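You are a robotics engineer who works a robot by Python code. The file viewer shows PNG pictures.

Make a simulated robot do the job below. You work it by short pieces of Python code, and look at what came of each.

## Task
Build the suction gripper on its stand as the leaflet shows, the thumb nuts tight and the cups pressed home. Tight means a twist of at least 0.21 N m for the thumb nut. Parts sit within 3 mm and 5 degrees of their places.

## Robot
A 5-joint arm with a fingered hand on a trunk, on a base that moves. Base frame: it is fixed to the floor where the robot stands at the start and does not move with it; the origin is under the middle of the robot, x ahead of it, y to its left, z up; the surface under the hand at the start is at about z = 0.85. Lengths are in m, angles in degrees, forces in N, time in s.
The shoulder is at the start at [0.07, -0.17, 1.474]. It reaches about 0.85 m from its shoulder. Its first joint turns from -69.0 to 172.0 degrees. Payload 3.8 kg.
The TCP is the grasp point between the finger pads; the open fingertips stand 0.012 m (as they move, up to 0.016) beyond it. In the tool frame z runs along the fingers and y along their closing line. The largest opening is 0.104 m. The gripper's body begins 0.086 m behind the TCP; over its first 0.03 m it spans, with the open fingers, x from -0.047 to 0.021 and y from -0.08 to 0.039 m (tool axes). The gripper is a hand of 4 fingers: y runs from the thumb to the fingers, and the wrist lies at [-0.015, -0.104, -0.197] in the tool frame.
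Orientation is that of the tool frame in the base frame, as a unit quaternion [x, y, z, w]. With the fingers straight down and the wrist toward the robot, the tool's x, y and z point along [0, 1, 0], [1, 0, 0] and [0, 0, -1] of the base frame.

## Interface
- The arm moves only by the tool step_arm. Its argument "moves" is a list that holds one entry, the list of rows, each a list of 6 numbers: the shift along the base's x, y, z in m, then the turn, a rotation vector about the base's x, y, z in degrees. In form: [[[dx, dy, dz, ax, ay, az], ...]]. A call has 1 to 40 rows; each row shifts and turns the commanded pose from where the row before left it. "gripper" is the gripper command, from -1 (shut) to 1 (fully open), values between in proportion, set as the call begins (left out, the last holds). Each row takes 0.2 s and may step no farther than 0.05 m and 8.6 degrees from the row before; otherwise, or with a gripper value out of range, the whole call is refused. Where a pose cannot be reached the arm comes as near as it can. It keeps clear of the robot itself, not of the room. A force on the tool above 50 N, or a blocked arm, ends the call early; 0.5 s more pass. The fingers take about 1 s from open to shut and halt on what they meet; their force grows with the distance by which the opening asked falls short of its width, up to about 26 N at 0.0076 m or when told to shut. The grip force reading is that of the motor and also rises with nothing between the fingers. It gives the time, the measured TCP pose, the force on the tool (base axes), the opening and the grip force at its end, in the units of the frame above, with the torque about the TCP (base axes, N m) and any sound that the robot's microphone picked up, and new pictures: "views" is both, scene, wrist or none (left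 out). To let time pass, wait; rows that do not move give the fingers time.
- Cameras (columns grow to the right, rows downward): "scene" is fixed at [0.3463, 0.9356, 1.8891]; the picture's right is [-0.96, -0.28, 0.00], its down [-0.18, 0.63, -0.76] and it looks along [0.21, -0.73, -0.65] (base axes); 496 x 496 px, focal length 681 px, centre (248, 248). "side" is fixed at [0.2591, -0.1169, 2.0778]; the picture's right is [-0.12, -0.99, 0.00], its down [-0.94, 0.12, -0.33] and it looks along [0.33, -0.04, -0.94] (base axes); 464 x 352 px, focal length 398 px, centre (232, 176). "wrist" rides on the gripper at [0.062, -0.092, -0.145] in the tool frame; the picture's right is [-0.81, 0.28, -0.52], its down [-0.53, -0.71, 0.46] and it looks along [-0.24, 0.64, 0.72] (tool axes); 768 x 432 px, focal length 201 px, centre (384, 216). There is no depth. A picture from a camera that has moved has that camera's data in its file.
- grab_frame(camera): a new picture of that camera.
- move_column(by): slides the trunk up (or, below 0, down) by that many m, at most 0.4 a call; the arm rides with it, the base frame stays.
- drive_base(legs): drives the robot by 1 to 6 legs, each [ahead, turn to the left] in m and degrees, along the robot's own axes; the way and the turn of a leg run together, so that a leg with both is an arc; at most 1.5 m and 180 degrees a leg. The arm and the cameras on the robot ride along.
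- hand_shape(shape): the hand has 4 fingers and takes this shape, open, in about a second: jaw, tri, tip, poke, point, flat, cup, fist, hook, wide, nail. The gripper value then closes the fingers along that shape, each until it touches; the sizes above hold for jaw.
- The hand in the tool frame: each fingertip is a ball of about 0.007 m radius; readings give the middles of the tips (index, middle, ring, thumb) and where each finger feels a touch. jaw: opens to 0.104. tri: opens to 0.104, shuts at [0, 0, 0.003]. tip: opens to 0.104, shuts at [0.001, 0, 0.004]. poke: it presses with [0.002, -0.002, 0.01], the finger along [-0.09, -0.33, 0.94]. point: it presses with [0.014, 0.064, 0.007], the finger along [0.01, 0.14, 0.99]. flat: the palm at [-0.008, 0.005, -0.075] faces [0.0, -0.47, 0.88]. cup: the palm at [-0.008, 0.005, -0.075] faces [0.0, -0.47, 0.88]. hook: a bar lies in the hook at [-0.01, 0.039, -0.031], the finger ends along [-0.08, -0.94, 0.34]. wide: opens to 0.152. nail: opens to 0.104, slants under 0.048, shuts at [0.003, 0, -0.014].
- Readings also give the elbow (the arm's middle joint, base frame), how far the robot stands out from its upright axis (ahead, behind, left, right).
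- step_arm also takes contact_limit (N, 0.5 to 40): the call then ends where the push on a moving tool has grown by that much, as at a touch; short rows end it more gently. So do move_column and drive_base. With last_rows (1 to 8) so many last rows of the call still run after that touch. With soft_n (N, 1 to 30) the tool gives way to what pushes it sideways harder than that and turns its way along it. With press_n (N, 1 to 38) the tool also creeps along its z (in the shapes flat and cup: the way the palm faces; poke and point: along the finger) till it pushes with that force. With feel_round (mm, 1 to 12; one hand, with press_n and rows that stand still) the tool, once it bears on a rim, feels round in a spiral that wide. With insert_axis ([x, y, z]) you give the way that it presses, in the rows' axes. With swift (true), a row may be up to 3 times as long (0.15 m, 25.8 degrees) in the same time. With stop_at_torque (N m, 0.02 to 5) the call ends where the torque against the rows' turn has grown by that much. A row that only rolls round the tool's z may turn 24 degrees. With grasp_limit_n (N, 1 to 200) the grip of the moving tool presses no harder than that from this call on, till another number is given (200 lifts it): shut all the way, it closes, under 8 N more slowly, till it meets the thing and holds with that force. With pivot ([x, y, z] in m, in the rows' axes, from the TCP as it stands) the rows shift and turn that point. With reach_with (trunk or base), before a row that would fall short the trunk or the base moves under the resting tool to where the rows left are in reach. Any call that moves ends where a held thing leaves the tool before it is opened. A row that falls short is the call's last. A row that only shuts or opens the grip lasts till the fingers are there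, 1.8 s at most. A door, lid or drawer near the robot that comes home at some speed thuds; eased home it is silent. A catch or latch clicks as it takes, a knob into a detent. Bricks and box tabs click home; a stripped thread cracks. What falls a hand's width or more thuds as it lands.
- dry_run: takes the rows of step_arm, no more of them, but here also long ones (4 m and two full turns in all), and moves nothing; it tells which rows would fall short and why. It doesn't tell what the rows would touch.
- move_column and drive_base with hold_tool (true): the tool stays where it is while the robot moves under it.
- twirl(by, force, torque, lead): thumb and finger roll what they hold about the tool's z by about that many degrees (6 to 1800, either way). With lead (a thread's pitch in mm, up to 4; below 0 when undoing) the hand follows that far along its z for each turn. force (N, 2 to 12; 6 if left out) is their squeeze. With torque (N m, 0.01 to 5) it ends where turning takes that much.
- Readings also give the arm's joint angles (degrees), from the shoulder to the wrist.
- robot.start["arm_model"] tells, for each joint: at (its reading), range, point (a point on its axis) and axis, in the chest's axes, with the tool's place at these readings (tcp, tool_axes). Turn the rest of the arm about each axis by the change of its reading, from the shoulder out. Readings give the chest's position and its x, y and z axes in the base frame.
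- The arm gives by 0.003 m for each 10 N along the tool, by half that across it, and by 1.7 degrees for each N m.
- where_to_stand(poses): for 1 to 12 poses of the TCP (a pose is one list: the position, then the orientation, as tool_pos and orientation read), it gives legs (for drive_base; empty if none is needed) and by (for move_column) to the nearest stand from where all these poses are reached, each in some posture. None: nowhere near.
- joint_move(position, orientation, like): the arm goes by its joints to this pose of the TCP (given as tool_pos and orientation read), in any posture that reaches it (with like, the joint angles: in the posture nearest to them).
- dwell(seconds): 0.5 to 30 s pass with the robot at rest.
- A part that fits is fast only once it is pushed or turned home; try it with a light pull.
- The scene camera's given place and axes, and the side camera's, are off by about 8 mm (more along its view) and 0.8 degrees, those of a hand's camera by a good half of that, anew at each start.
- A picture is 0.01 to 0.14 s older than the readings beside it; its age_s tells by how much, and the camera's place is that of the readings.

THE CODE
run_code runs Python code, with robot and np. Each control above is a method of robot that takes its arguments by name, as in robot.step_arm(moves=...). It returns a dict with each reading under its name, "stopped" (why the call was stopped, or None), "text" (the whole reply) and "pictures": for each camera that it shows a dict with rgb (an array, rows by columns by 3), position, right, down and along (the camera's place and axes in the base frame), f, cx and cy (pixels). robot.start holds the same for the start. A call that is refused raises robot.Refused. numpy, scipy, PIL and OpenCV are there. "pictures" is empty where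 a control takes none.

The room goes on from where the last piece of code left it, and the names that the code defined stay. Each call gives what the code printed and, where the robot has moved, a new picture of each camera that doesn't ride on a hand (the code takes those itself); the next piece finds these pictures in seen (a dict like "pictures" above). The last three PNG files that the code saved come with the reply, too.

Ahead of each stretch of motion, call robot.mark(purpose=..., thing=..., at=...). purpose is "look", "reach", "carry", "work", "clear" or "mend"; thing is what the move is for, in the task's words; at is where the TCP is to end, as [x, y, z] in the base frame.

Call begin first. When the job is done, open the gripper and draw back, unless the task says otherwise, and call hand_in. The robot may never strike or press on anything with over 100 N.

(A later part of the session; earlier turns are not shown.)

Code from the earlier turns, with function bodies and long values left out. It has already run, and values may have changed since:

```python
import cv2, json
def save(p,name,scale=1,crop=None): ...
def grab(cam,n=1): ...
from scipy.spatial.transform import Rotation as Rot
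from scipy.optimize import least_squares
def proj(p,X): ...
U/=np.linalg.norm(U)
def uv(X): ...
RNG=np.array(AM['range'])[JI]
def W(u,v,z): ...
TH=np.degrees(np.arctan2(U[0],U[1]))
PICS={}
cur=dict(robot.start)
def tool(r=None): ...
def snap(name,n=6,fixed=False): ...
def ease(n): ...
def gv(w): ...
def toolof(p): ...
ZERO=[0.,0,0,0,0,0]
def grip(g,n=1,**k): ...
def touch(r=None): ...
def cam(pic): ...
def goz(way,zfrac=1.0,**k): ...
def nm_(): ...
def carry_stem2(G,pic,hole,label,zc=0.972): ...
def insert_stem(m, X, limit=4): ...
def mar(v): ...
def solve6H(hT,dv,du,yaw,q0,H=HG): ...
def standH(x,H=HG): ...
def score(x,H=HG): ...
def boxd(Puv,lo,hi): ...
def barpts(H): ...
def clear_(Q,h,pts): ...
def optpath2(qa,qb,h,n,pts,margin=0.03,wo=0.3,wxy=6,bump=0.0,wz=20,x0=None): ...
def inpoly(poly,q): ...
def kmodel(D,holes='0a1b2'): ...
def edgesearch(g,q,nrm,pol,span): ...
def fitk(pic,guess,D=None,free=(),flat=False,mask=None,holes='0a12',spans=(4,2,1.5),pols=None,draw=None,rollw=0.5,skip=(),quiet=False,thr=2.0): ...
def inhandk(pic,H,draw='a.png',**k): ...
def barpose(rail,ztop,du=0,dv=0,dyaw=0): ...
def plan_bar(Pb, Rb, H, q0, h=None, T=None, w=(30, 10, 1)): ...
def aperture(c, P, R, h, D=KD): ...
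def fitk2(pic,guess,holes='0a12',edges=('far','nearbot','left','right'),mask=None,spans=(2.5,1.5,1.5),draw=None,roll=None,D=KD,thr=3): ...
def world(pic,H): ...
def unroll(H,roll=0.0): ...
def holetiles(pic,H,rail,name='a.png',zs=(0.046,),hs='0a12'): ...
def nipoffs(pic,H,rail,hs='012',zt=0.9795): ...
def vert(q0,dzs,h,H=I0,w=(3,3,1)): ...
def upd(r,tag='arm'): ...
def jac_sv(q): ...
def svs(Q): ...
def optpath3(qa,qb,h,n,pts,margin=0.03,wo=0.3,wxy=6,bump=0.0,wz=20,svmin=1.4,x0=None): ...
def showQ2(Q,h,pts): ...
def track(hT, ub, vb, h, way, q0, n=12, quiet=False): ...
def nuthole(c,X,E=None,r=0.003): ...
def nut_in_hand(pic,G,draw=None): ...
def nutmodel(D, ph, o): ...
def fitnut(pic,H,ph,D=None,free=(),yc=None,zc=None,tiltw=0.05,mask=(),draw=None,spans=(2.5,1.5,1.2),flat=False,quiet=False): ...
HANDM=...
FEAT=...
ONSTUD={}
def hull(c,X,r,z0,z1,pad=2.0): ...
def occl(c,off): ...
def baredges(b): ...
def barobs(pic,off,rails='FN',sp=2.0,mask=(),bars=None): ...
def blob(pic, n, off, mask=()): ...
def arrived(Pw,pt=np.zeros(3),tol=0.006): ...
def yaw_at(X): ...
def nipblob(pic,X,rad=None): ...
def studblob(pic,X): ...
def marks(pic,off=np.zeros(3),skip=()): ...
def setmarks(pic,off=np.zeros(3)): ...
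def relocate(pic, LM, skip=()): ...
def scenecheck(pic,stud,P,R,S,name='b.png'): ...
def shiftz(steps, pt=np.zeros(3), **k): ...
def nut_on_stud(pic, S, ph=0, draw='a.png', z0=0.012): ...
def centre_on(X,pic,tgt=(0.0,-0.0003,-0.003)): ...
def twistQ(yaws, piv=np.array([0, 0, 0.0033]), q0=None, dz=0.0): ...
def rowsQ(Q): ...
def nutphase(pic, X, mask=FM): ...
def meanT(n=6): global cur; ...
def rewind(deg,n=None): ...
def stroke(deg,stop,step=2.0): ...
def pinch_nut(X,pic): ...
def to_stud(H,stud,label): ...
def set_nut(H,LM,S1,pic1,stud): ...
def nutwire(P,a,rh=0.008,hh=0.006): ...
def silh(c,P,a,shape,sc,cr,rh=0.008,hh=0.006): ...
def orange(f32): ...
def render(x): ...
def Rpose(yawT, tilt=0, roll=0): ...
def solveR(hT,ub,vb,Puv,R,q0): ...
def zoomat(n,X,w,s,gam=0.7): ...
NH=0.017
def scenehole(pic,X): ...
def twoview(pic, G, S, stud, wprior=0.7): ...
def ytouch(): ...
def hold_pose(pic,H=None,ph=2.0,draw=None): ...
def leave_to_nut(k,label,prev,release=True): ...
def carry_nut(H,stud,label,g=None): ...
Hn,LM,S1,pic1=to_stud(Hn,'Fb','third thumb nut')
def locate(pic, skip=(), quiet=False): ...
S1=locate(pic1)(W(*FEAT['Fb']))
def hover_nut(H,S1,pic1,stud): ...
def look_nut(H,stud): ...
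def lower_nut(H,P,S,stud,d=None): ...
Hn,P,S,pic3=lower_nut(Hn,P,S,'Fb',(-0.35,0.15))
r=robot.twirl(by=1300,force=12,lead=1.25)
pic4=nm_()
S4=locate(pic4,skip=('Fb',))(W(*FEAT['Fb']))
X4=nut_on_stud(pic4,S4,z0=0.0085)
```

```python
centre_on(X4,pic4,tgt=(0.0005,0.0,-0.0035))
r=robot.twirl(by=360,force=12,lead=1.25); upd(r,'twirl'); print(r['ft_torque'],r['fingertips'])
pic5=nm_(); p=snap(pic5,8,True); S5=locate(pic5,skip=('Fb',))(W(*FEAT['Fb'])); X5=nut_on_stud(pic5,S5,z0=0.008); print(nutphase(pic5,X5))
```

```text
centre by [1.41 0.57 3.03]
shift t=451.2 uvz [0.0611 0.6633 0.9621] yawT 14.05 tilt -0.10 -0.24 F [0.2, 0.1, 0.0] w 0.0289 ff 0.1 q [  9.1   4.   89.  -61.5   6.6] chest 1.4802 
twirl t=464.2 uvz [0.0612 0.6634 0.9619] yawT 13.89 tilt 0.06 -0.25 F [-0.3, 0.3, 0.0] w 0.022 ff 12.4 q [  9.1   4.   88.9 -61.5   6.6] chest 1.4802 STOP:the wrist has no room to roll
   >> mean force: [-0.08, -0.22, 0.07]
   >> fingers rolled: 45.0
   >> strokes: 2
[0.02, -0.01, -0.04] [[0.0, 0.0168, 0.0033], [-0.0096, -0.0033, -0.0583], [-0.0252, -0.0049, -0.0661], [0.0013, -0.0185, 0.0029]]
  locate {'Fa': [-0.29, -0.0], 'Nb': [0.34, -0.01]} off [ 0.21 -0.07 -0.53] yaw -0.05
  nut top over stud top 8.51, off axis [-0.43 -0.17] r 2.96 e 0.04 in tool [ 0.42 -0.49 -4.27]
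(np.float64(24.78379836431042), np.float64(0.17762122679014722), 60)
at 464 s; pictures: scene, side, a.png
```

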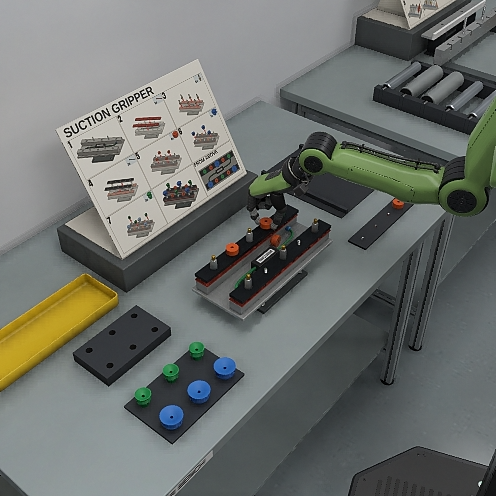

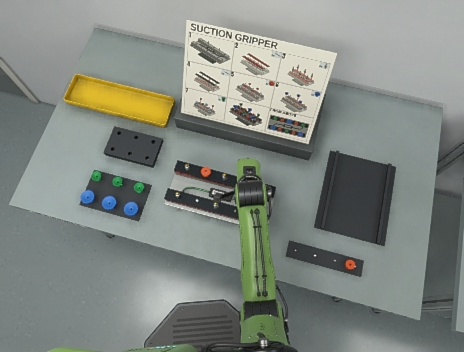

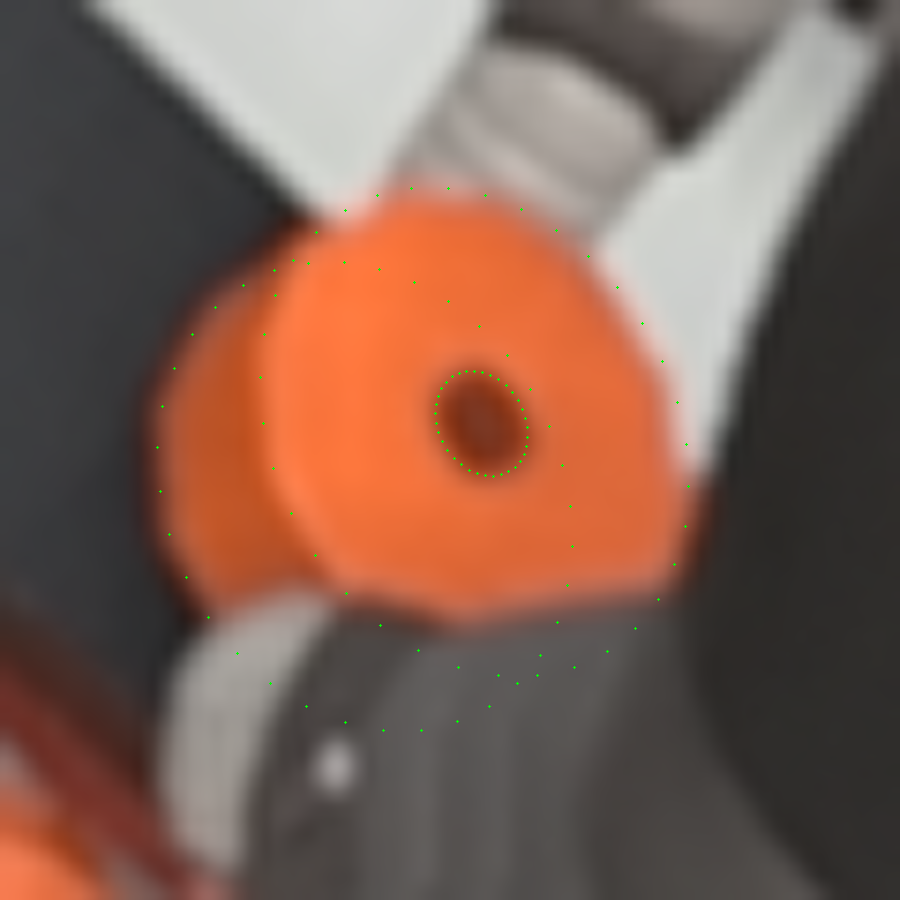

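```python
def stroke(deg,stop=0.27,step=3.0,close=True):
    n=int(np.ceil(deg/step)); rows=rowsQ(twistQ(-np.linspace(0,deg,n+1)[1:]))
    t=robot.dry_run(moves=[rows])['text']; assert t.startswith('every row'),t
    if close: grip(-1,3)
    r=upd(robot.step_arm(moves=[rows],stop_at_torque=stop),'twist'); print('  ',r['ft_torque']); touch()
    Tz=(r['ft_torque'][2]+2*meanT(2)[2])/3; print('  Tz %.3f'%Tz); return Tz
Tz=stroke(31)
pic6=nm_(); p=snap(pic6,6); print(nutphase(pic6,X5))
```

```text
grip t=465.0 uvz [0.0611 0.6634 0.9619] yawT 13.89 tilt 0.06 -0.25 F [-0.5, -0.8, 0.0] w 0.019 ff 26.6 q [  9.1   4.   88.9 -61.4   6.6] chest 1.4802 
   >> mean force: [-0.49, -0.28, 0.03]
   tips [[0.0004, 0.0159, 0.0038], [-0.0096, -0.0033, -0.0583], [-0.0259, -0.0035, -0.0657], [0.0013, -0.0185, 0.0029]] {'touch': [[0.001, 0.0115, 0.005], None, None, [-0.0001, -0.0135, 0.0025]]}
twist t=468.1 uvz [0.0624 0.6611 0.9627] yawT -13.35 tilt 22.18 -0.12 F [0.1, -3.4, 1.3] w 0.0176 ff 26.0 q [  3.7   5.7  91.4 -53.2  42.6] chest 1.4779 STOP:stopped in row 11: the torque grew by the amount asked; the commanded pose is now the measured one
   [-0.04, 0.0, 0.3]
   touch [[0.0002, 0.0127, 0.0038], None, None, [-0.0022, -0.0138, 0.0023]] {}
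  torque [0.3  0.32] mean [-0.045 -0.055  0.31 ]
  Tz 0.307
(np.float64(19.72806574226219), np.float64(0.08361754021763528), 60)
at 469 s; pictures: scene, side
```

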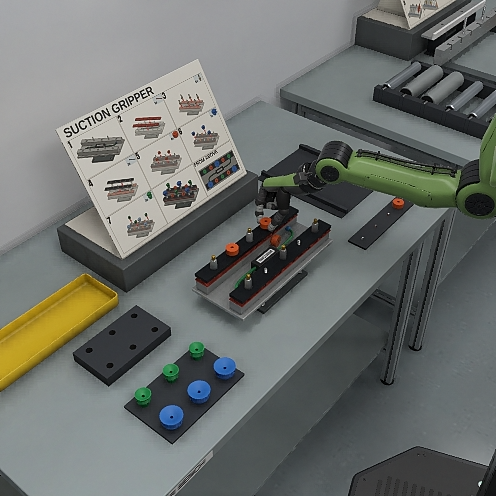

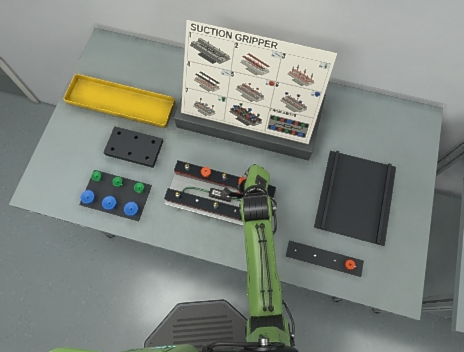

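```python
ONSTUD['Fb']=0.9666
X,pic=leave_to_nut('n3','fourth thumb nut','third thumb nut')
Hn=pinch_nut(X,pic)
carry_nut(Hn,'Nb','fourth thumb nut')
pic1=nm_(); p=snap(pic1,8,True); Hn=hold_pose(pic1,Hn); S1=locate(pic1)(W(*FEAT['Nb'])); save(p,'a.png',2)
Hn,P,S,pic2=hover_nut(Hn,S1,pic1,'Nb')
```

```text
grip t=471.1 uvz [0.0632 0.661  0.9623] yawT -13.35 tilt 22.18 -0.12 F [0.0, 0.5, -0.1] w 0.0456 ff 0.0 q [  3.7   5.7  91.4 -53.2  42.6] chest 1.4795 
   >> mean force: [0.41, -1.47, 0.44]
   tips [[0.001, 0.0302, 0.0037], [-0.0096, -0.0042, -0.0473], [-0.0251, -0.0073, -0.0559], [0.0, -0.031, 0.0032]] {}
arm t=474.3 uvz [-0.3066  0.5306  0.9069] yawT -40.23 tilt 0.00 0.00 F [0.3, -0.4, 0.0] w 0.0457 ff 0.0 q [-27.8  42.8  93.4 -53.8  84.9] chest 1.4795 
  nut [-1.56 -2.18  0.  ] r 2.94 e 0.03
arm t=475.5 uvz [-0.3059  0.5266  0.8702] yawT -27.20 tilt -0.18 -0.19 F [-0.7, -1.1, -0.5] w 0.0457 ff 0.0 q [-27.1  40.   84.8 -38.1  72.1] chest 1.4795 
grip t=477.2 uvz [-0.3058  0.5268  0.8705] yawT -27.20 tilt -0.07 -0.15 F [-0.2, 0.2, 0.5] w 0.0213 ff 17.7 q [-27.1  40.   84.9 -38.2  72.2] chest 1.4795 
   >> mean force: [-0.18, 0.0, -0.03]
   tips [[0.0018, 0.0168, 0.0036], [-0.0075, -0.0033, -0.0564], [-0.0248, -0.0057, -0.0633], [0.0014, -0.0185, 0.002]] {'touch': [[0.0012, 0.0129, 0.0037], None, None, [0.0023, -0.0142, 0.0018]]}
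  nut hole in tool [ 0.63 -0.04 -3.  ] r 3.03 e 0.03
  top in tool [ 0.76 -0.23 -3.29]
arm t=480.3 uvz [0.0472 0.5796 0.9955] yawT 16.00 tilt -0.17 -0.15 F [-0.3, 0.6, 0.1] w 0.0209 ff 17.1 q [ -4.3   3.2 111.6 -70.4   5.3] chest 1.4795 
   touch [[0.0002, 0.0131, 0.0031], None, None, [0.0017, -0.0141, 0.0019]] {}
  nut hole in tool [ 0.78 -0.28 -3.29] r 2.98 e 0.07
  top in tool [ 0.64 -0.08 -2.98]
  locate {'Fa': [0.01, 0.0], 'Na': [-0.14, 0.07], 'Nb': [0.13, -0.08]} off [ 0.72 -0.16 -0.74] yaw -0.02
arm t=481.7 uvz [0.0606 0.5724 0.9736] yawT 18.68 tilt 0.08 -0.08 F [0.0, 0.8, -0.7] w 0.0205 ff 17.0 q [ -5.2   1.  107.9 -65.7   1.8] chest 1.4795 
   touch [[-0.0013, 0.0132, 0.0038], None, None, [0.0005, -0.0143, 0.002]] {}
  locate {'Fa': [-0.0, -0.05], 'Na': [0.01, 0.05]} off [ 0.81 -0.18 -0.25] yaw -0.01
  nut hole in tool [-0.   -0.27 -2.98] r 2.94 e 0.03
  top in tool [ 0.1  -0.41 -3.2 ]
  grip only [-1.26 -1.17 18.94] two views [-1.42 -0.64 18.22] scene px off before [-0.17  0.29] after [0.   0.17]
at 482 s; pictures: scene, side, a.png, b.png
```

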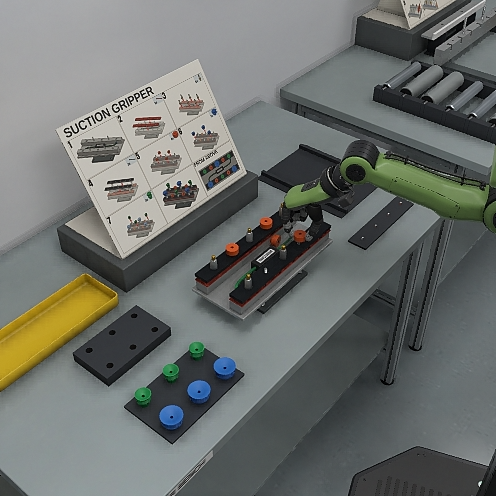

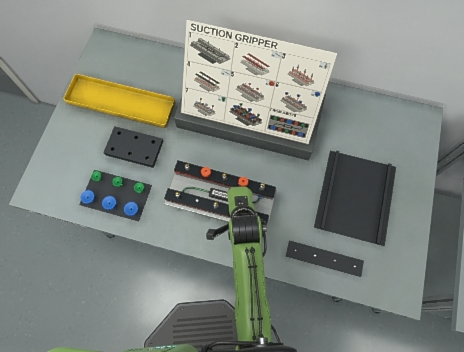

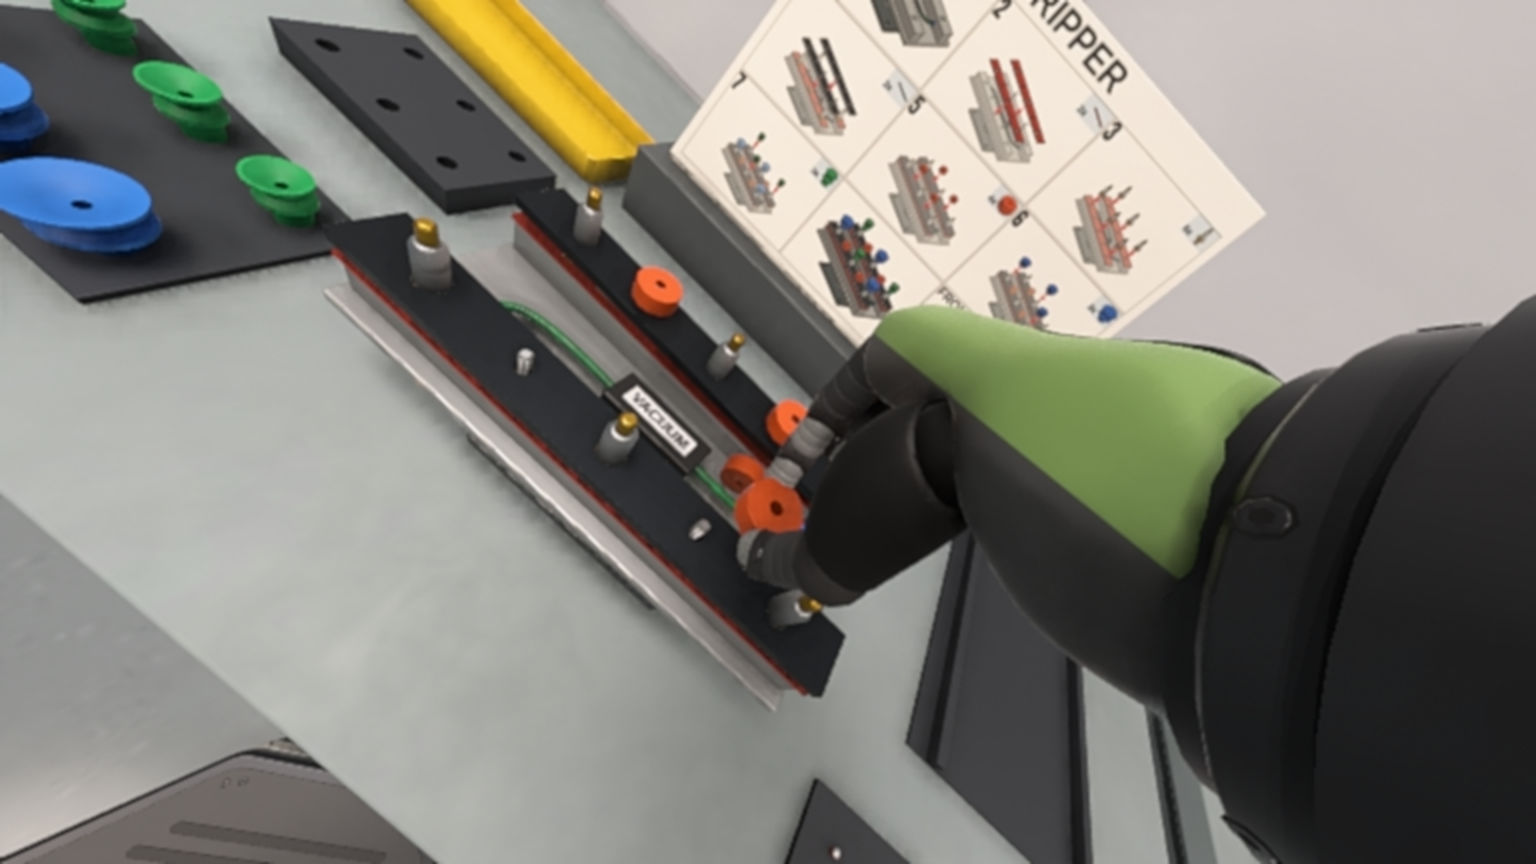

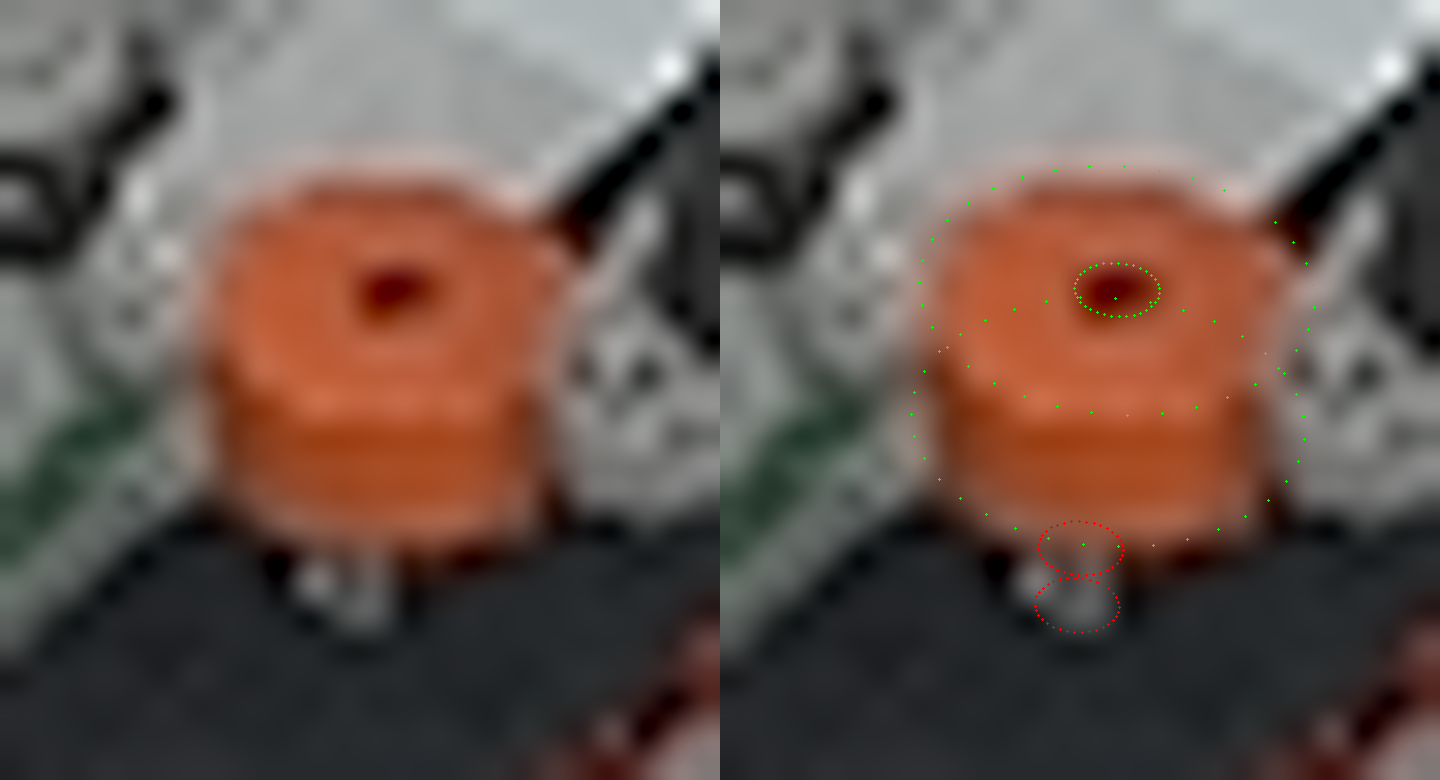

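```python
shiftz([(1.45,0.95,0.3)],pt=Hn[0]+[0,0,NH]); touch()
Hn,P,S,pic2=look_nut(Hn,'Nb')
```

```text
shift t=482.2 uvz [0.0621 0.5715 0.9744] yawT 18.68 tilt 0.16 -0.01 F [0.4, 0.2, 0.2] w 0.0206 ff 16.3 q [ -5.1   0.9 107.9 -65.8   1.7] chest 1.4795 
   touch [[0.0005, 0.0125, 0.0032], None, None, [0.0007, -0.0144, 0.0015]] {}
  locate {'Fa': [-0.03, 0.06], 'Na': [0.02, -0.06]} off [0.85 1.86 0.75] yaw 0.00
  nut hole in tool [ 0.44 -0.3  -3.2 ] r 2.96 e 0.05
  top in tool [ 0.45 -0.31 -3.22]
  grip only [-0.05 -1.24 20.23] two views [-0.33 -0.29 18.96] scene px off before [-0.32  0.45] after [-0.    0.23]
at 482 s; pictures: scene, side, b.png
```

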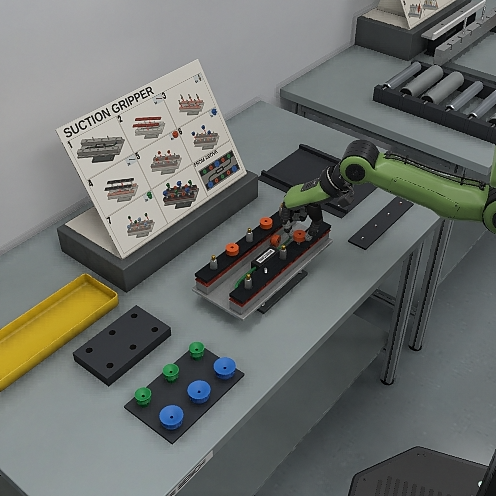

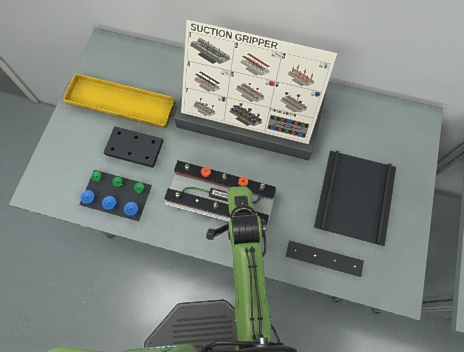

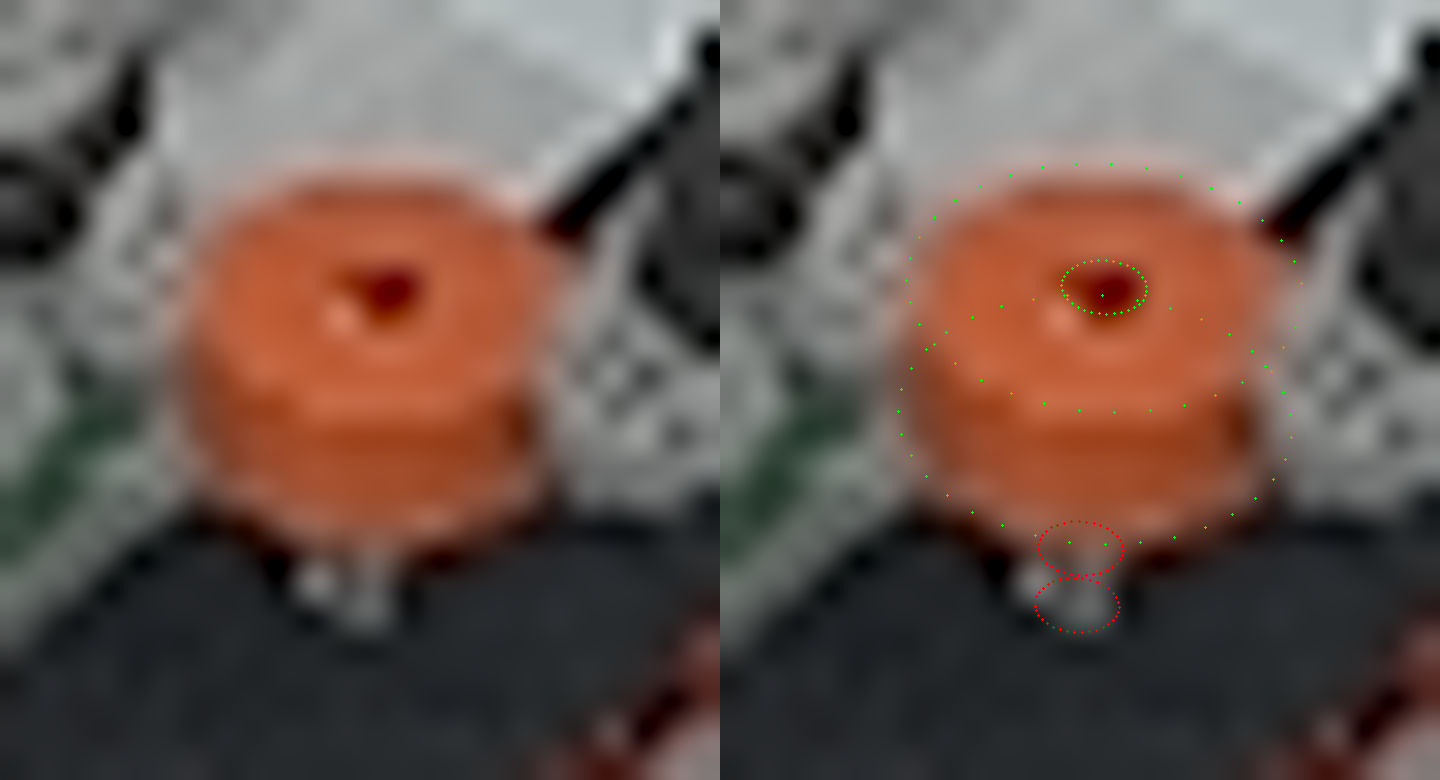

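```python
Hn,P,S,pic3=lower_nut(Hn,P+[0,0,0.0000],S+[0,0,0.0008],'Nb',(0.25,0.75))
```

```text
shift t=484.2 uvz [0.0605 0.5727 0.9689] yawT 18.68 tilt 0.16 -0.01 F [-0.5, 0.9, -0.5] w 0.0206 ff 16.4 q [ -5.1   0.9 106.5 -64.4   1.7] chest 1.4795 
   touch [[0.0, 0.0118, 0.0049], None, None, [0.0003, -0.0146, 0.0021]] {}
  locate {'Na': [0.0, 0.0]} off [-0.37  0.    0.  ] yaw 0.00
  nut hole in tool [ 0.96 -0.86 -3.22] r 2.95 e 0.03
  top in tool [ 1.1  -1.06 -3.53]
  grip only [ 0.75 -0.46 12.5 ] two views [ 0.76 -0.48 12.53] scene px off before [0.02 0.09] after [0.01 0.09]
at 484 s; pictures: scene, side, b.png
```

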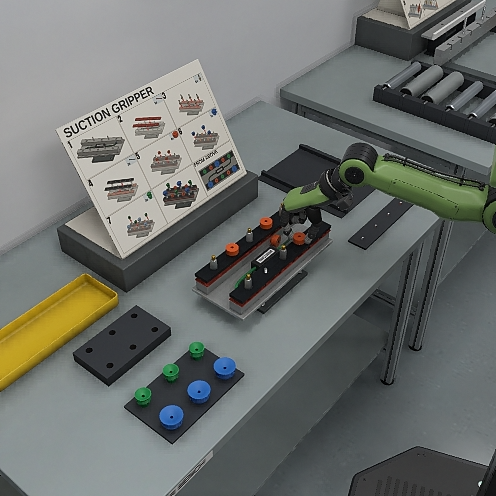

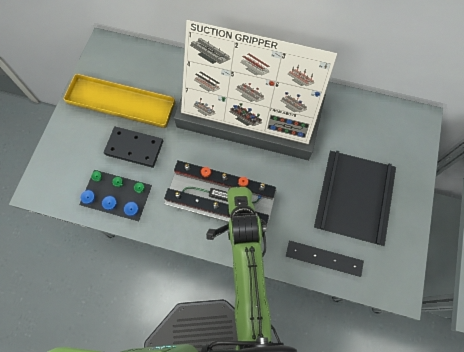

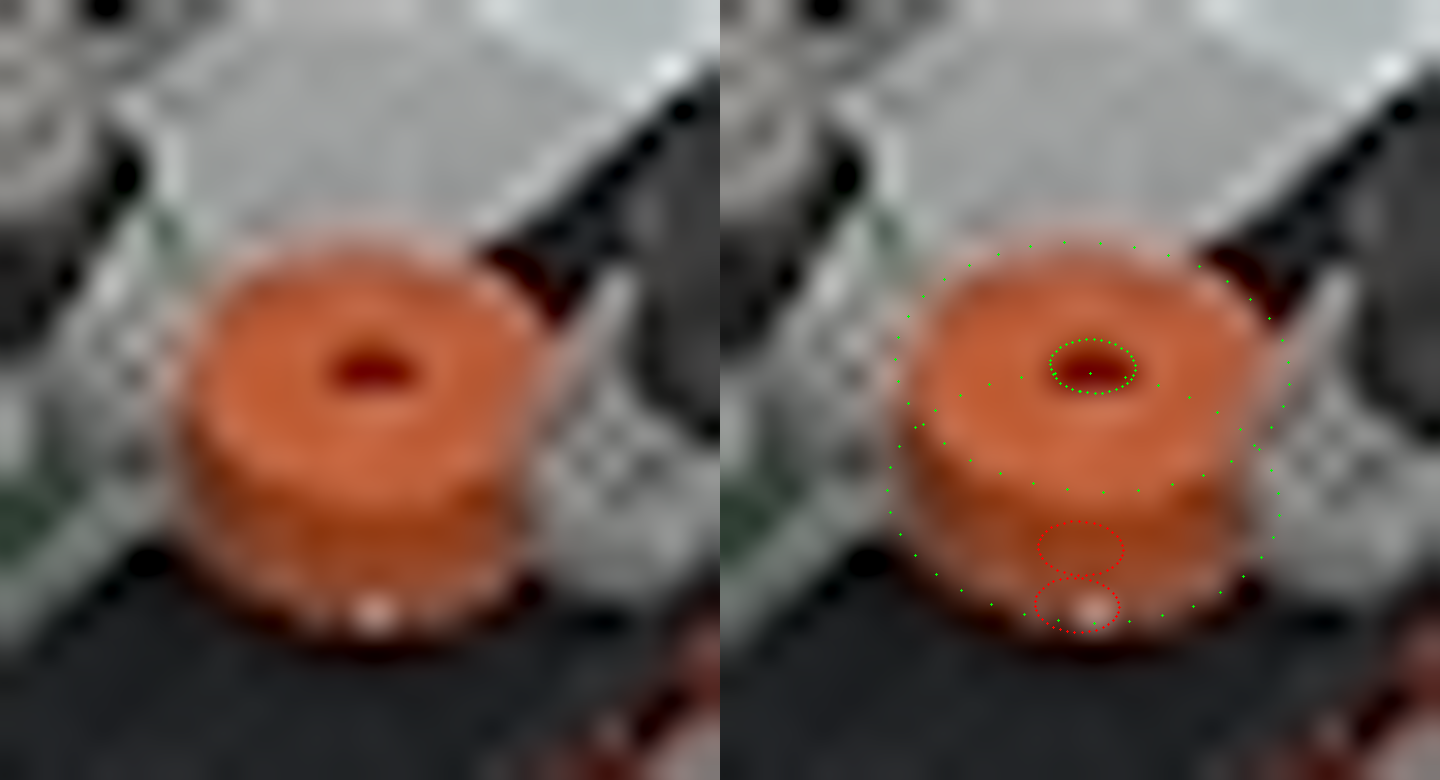

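```python
robot.mark(purpose='work',thing='fourth thumb nut',at=list(map(float,tool()[0]-[0,0,0.004])))
r=robot.twirl(by=1440,force=12,lead=1.25); upd(r,'twirl'); print(r['ft_torque'],r['fingertips'])
pic4=nm_(); p=snap(pic4,8,True); S4=locate(pic4,skip=('Nb',))(W(*FEAT['Nb'])); X4=nut_on_stud(pic4,S4,z0=0.0085)
```

```text
twirl t=543.5 uvz [0.0624 0.573  0.9635] yawT 18.68 tilt 0.16 -0.01 F [-0.5, -0.8, 0.2] w 0.0313 ff 0.1 q [ -5.1   0.8 105.6 -63.5   1.6] chest 1.4795 
   >> fingers rolled: 1230.0
   >> strokes: 30
[-0.02, -0.03, 0.0] [[-0.0001, 0.0211, 0.0036], [-0.008, -0.0034, -0.0512], [-0.0244, -0.0064, -0.0589], [0.001, -0.0241, 0.0031]]
  locate {'Fa': [0.06, 0.07], 'Na': [-0.06, -0.09]} off [ 0.4  -0.44 -0.33] yaw 0.01
  nut top over stud top 7.86, off axis [0.13 0.04] r 2.95 e 0.04 in tool [-0.   -1.15 -2.63]
at 543 s; pictures: scene, side, a.png
```

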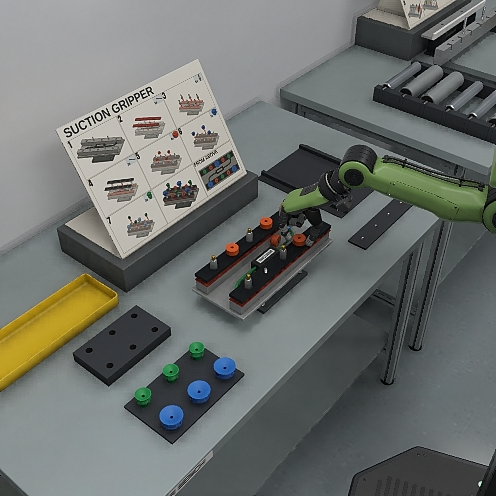

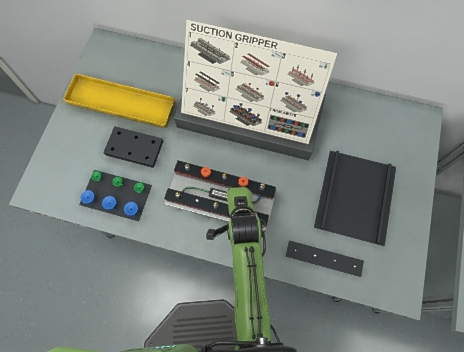

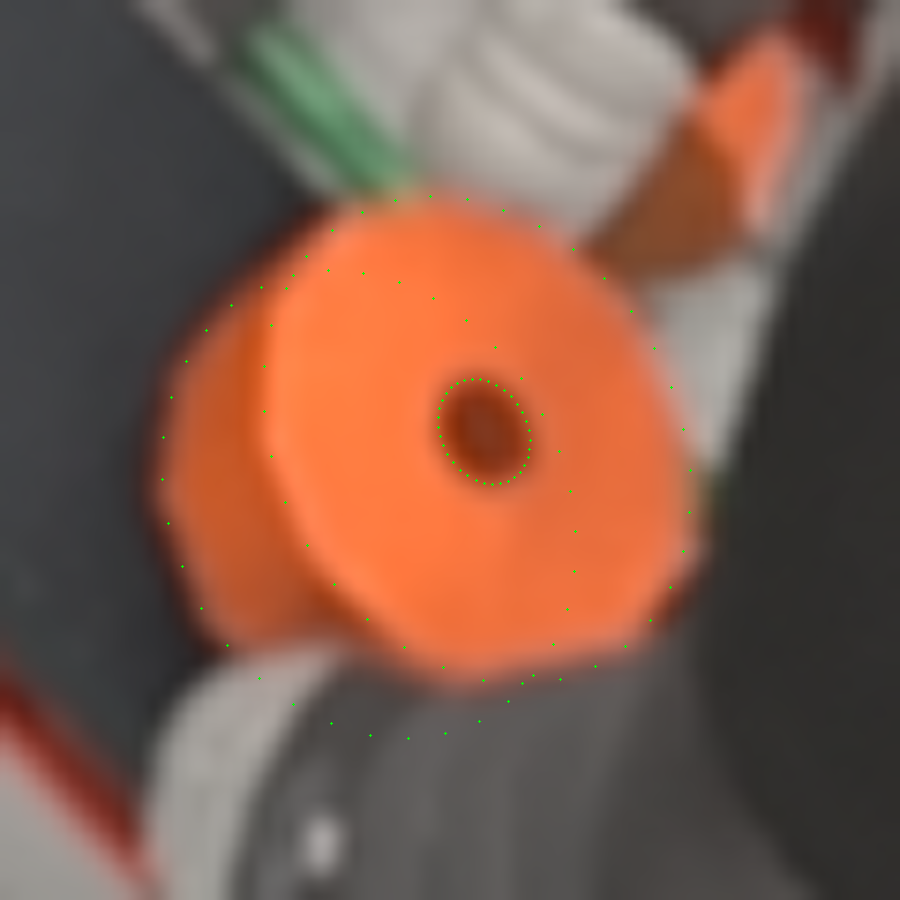

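```python
print(nutphase(pic4,X4))
def rewind(deg,n=None,g=0.036):
    n=n or int(np.ceil(abs(deg)/5.0)); Q=twistQ(deg*ease(n)); rows=rowsQ(Q)
    while np.linalg.norm(np.array(rows)[:,3:],axis=1).max()>8.4: n+=1; Q=twistQ(deg*ease(n)); rows=rowsQ(Q)
    pre=[ZERO,ZERO] if cur['finger_force']>1 else []
    return upd(robot.step_arm(moves=[pre+rows],gripper=gv(g)),'rewind')
rewind(18)
Tz=stroke(48)
```

```text
(np.float64(16.910404959654507), np.float64(0.11252985120130518), 55)
rewind t=544.8 uvz [0.0622 0.5722 0.9614] yawT 36.95 tilt -12.52 0.00 F [0.2, -0.2, 0.0] w 0.0363 ff 0.0 q [ -5.8  -1.  105.9 -61.4 -21.6] chest 1.4795 
grip t=546.7 uvz [0.0621 0.5722 0.9613] yawT 37.02 tilt -12.26 -0.06 F [-0.7, 0.2, 0.3] w 0.0194 ff 25.9 q [ -5.8  -1.  105.9 -61.5 -21.5] chest 1.4795 
   >> mean force: [-0.34, -0.03, 0.07]
   tips [[0.0011, 0.0157, 0.004], [-0.0082, -0.0032, -0.0572], [-0.0258, -0.0059, -0.0639], [0.0002, -0.0176, 0.0018]] {'touch': [[0.0003, 0.0124, 0.004], None, None, [0.0003, -0.0133, 0.0015]]}
twist t=550.9 uvz [0.0612 0.5723 0.9628] yawT 6.41 tilt 8.70 0.06 F [-2.2, -7.8, 1.2] w 0.0176 ff 26.0 q [ -6.3   1.8 105.8 -61.6  17.2] chest 1.4788 STOP:stopped in row 11: the torque grew by the amount asked; the commanded pose is now the measured one
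   [-0.06, -0.03, 0.28]
   touch [[-0.0002, 0.012, 0.0033], None, None, [0.0014, -0.0153, 0.0028]] {}
  torque [0.3  0.25] mean [-0.08  -0.04   0.275]
  Tz 0.277
at 552 s; pictures: scene, side
```

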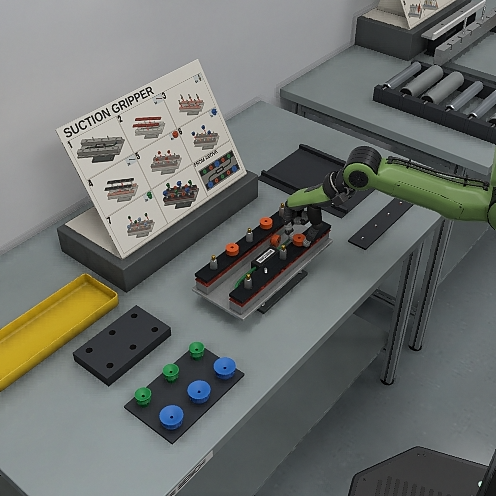

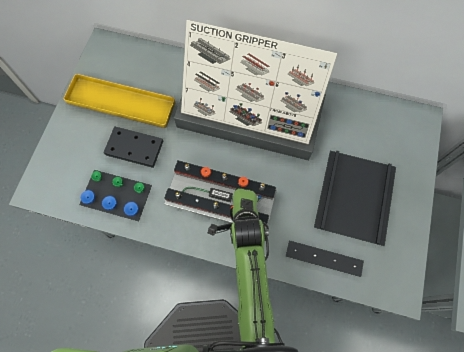

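```python
import inspect
print(RNG, TH)
print(robot.start['arm_model'])
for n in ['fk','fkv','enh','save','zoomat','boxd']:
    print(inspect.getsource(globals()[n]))
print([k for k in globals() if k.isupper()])
a=grab('scene',8); b=grab('side',8); w=grab('wrist',6)
from PIL import Image
Image.fromarray(a['rgb']).resize((992,992),Image.LANCZOS).save('a.png'); Image.fromarray(b['rgb']).resize((1160,880),Image.LANCZOS).save('b.png'); Image.fromarray(w['rgb']).resize((1152,648),Image.LANCZOS).save('c.png')
```

```text
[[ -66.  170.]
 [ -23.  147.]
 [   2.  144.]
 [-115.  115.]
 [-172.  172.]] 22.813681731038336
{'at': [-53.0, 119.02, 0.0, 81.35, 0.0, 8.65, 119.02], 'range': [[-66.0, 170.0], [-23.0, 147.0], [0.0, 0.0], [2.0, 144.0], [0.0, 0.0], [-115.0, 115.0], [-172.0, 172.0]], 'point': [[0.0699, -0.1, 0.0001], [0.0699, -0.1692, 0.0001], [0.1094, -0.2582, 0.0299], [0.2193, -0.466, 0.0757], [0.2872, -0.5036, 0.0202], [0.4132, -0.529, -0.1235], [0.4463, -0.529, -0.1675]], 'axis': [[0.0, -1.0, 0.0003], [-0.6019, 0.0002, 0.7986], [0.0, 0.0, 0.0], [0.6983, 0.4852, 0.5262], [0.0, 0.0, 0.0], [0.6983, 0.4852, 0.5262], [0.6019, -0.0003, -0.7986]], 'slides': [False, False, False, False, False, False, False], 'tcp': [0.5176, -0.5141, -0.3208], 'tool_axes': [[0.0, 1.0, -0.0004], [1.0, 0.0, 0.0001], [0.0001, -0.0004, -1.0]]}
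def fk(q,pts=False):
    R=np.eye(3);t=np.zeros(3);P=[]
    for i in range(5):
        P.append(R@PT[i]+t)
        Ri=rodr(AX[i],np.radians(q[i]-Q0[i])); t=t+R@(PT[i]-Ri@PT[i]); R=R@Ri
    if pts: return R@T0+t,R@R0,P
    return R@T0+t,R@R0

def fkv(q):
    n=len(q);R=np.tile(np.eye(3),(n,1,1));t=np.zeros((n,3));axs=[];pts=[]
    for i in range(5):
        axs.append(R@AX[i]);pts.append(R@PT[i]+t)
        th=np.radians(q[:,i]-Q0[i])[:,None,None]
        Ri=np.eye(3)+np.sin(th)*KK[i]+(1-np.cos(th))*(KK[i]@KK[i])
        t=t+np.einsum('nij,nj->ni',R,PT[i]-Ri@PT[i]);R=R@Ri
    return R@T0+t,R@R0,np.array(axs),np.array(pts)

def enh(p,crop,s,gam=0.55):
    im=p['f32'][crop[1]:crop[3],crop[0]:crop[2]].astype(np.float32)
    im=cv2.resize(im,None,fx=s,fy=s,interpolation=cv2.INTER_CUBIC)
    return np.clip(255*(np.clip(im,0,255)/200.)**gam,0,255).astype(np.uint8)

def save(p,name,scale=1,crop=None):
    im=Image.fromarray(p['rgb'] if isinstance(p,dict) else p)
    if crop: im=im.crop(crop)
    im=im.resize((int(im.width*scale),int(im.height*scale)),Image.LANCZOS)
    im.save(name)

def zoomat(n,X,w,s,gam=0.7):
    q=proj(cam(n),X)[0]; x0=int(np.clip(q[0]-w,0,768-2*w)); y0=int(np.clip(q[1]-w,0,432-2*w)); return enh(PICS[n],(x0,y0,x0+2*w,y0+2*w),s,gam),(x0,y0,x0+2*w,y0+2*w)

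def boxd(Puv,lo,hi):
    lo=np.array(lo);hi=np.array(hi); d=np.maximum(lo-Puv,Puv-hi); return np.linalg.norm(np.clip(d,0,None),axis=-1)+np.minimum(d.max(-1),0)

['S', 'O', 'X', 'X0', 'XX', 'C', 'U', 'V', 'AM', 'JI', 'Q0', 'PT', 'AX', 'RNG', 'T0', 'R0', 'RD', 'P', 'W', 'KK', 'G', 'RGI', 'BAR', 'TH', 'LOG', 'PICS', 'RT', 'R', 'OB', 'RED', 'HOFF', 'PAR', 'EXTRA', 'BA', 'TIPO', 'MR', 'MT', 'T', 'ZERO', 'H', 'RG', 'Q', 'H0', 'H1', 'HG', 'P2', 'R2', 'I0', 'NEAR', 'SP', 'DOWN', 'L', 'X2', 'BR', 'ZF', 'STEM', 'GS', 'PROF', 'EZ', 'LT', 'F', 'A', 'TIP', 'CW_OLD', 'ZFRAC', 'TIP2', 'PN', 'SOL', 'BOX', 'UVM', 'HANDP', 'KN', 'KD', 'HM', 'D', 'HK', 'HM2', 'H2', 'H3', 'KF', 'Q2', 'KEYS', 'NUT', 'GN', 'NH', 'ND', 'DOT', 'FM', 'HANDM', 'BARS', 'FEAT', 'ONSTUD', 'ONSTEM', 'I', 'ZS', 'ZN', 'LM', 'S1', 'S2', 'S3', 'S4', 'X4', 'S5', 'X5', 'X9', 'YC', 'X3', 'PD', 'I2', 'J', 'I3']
at 552 s; pictures: a.png, b.png, c.png
```

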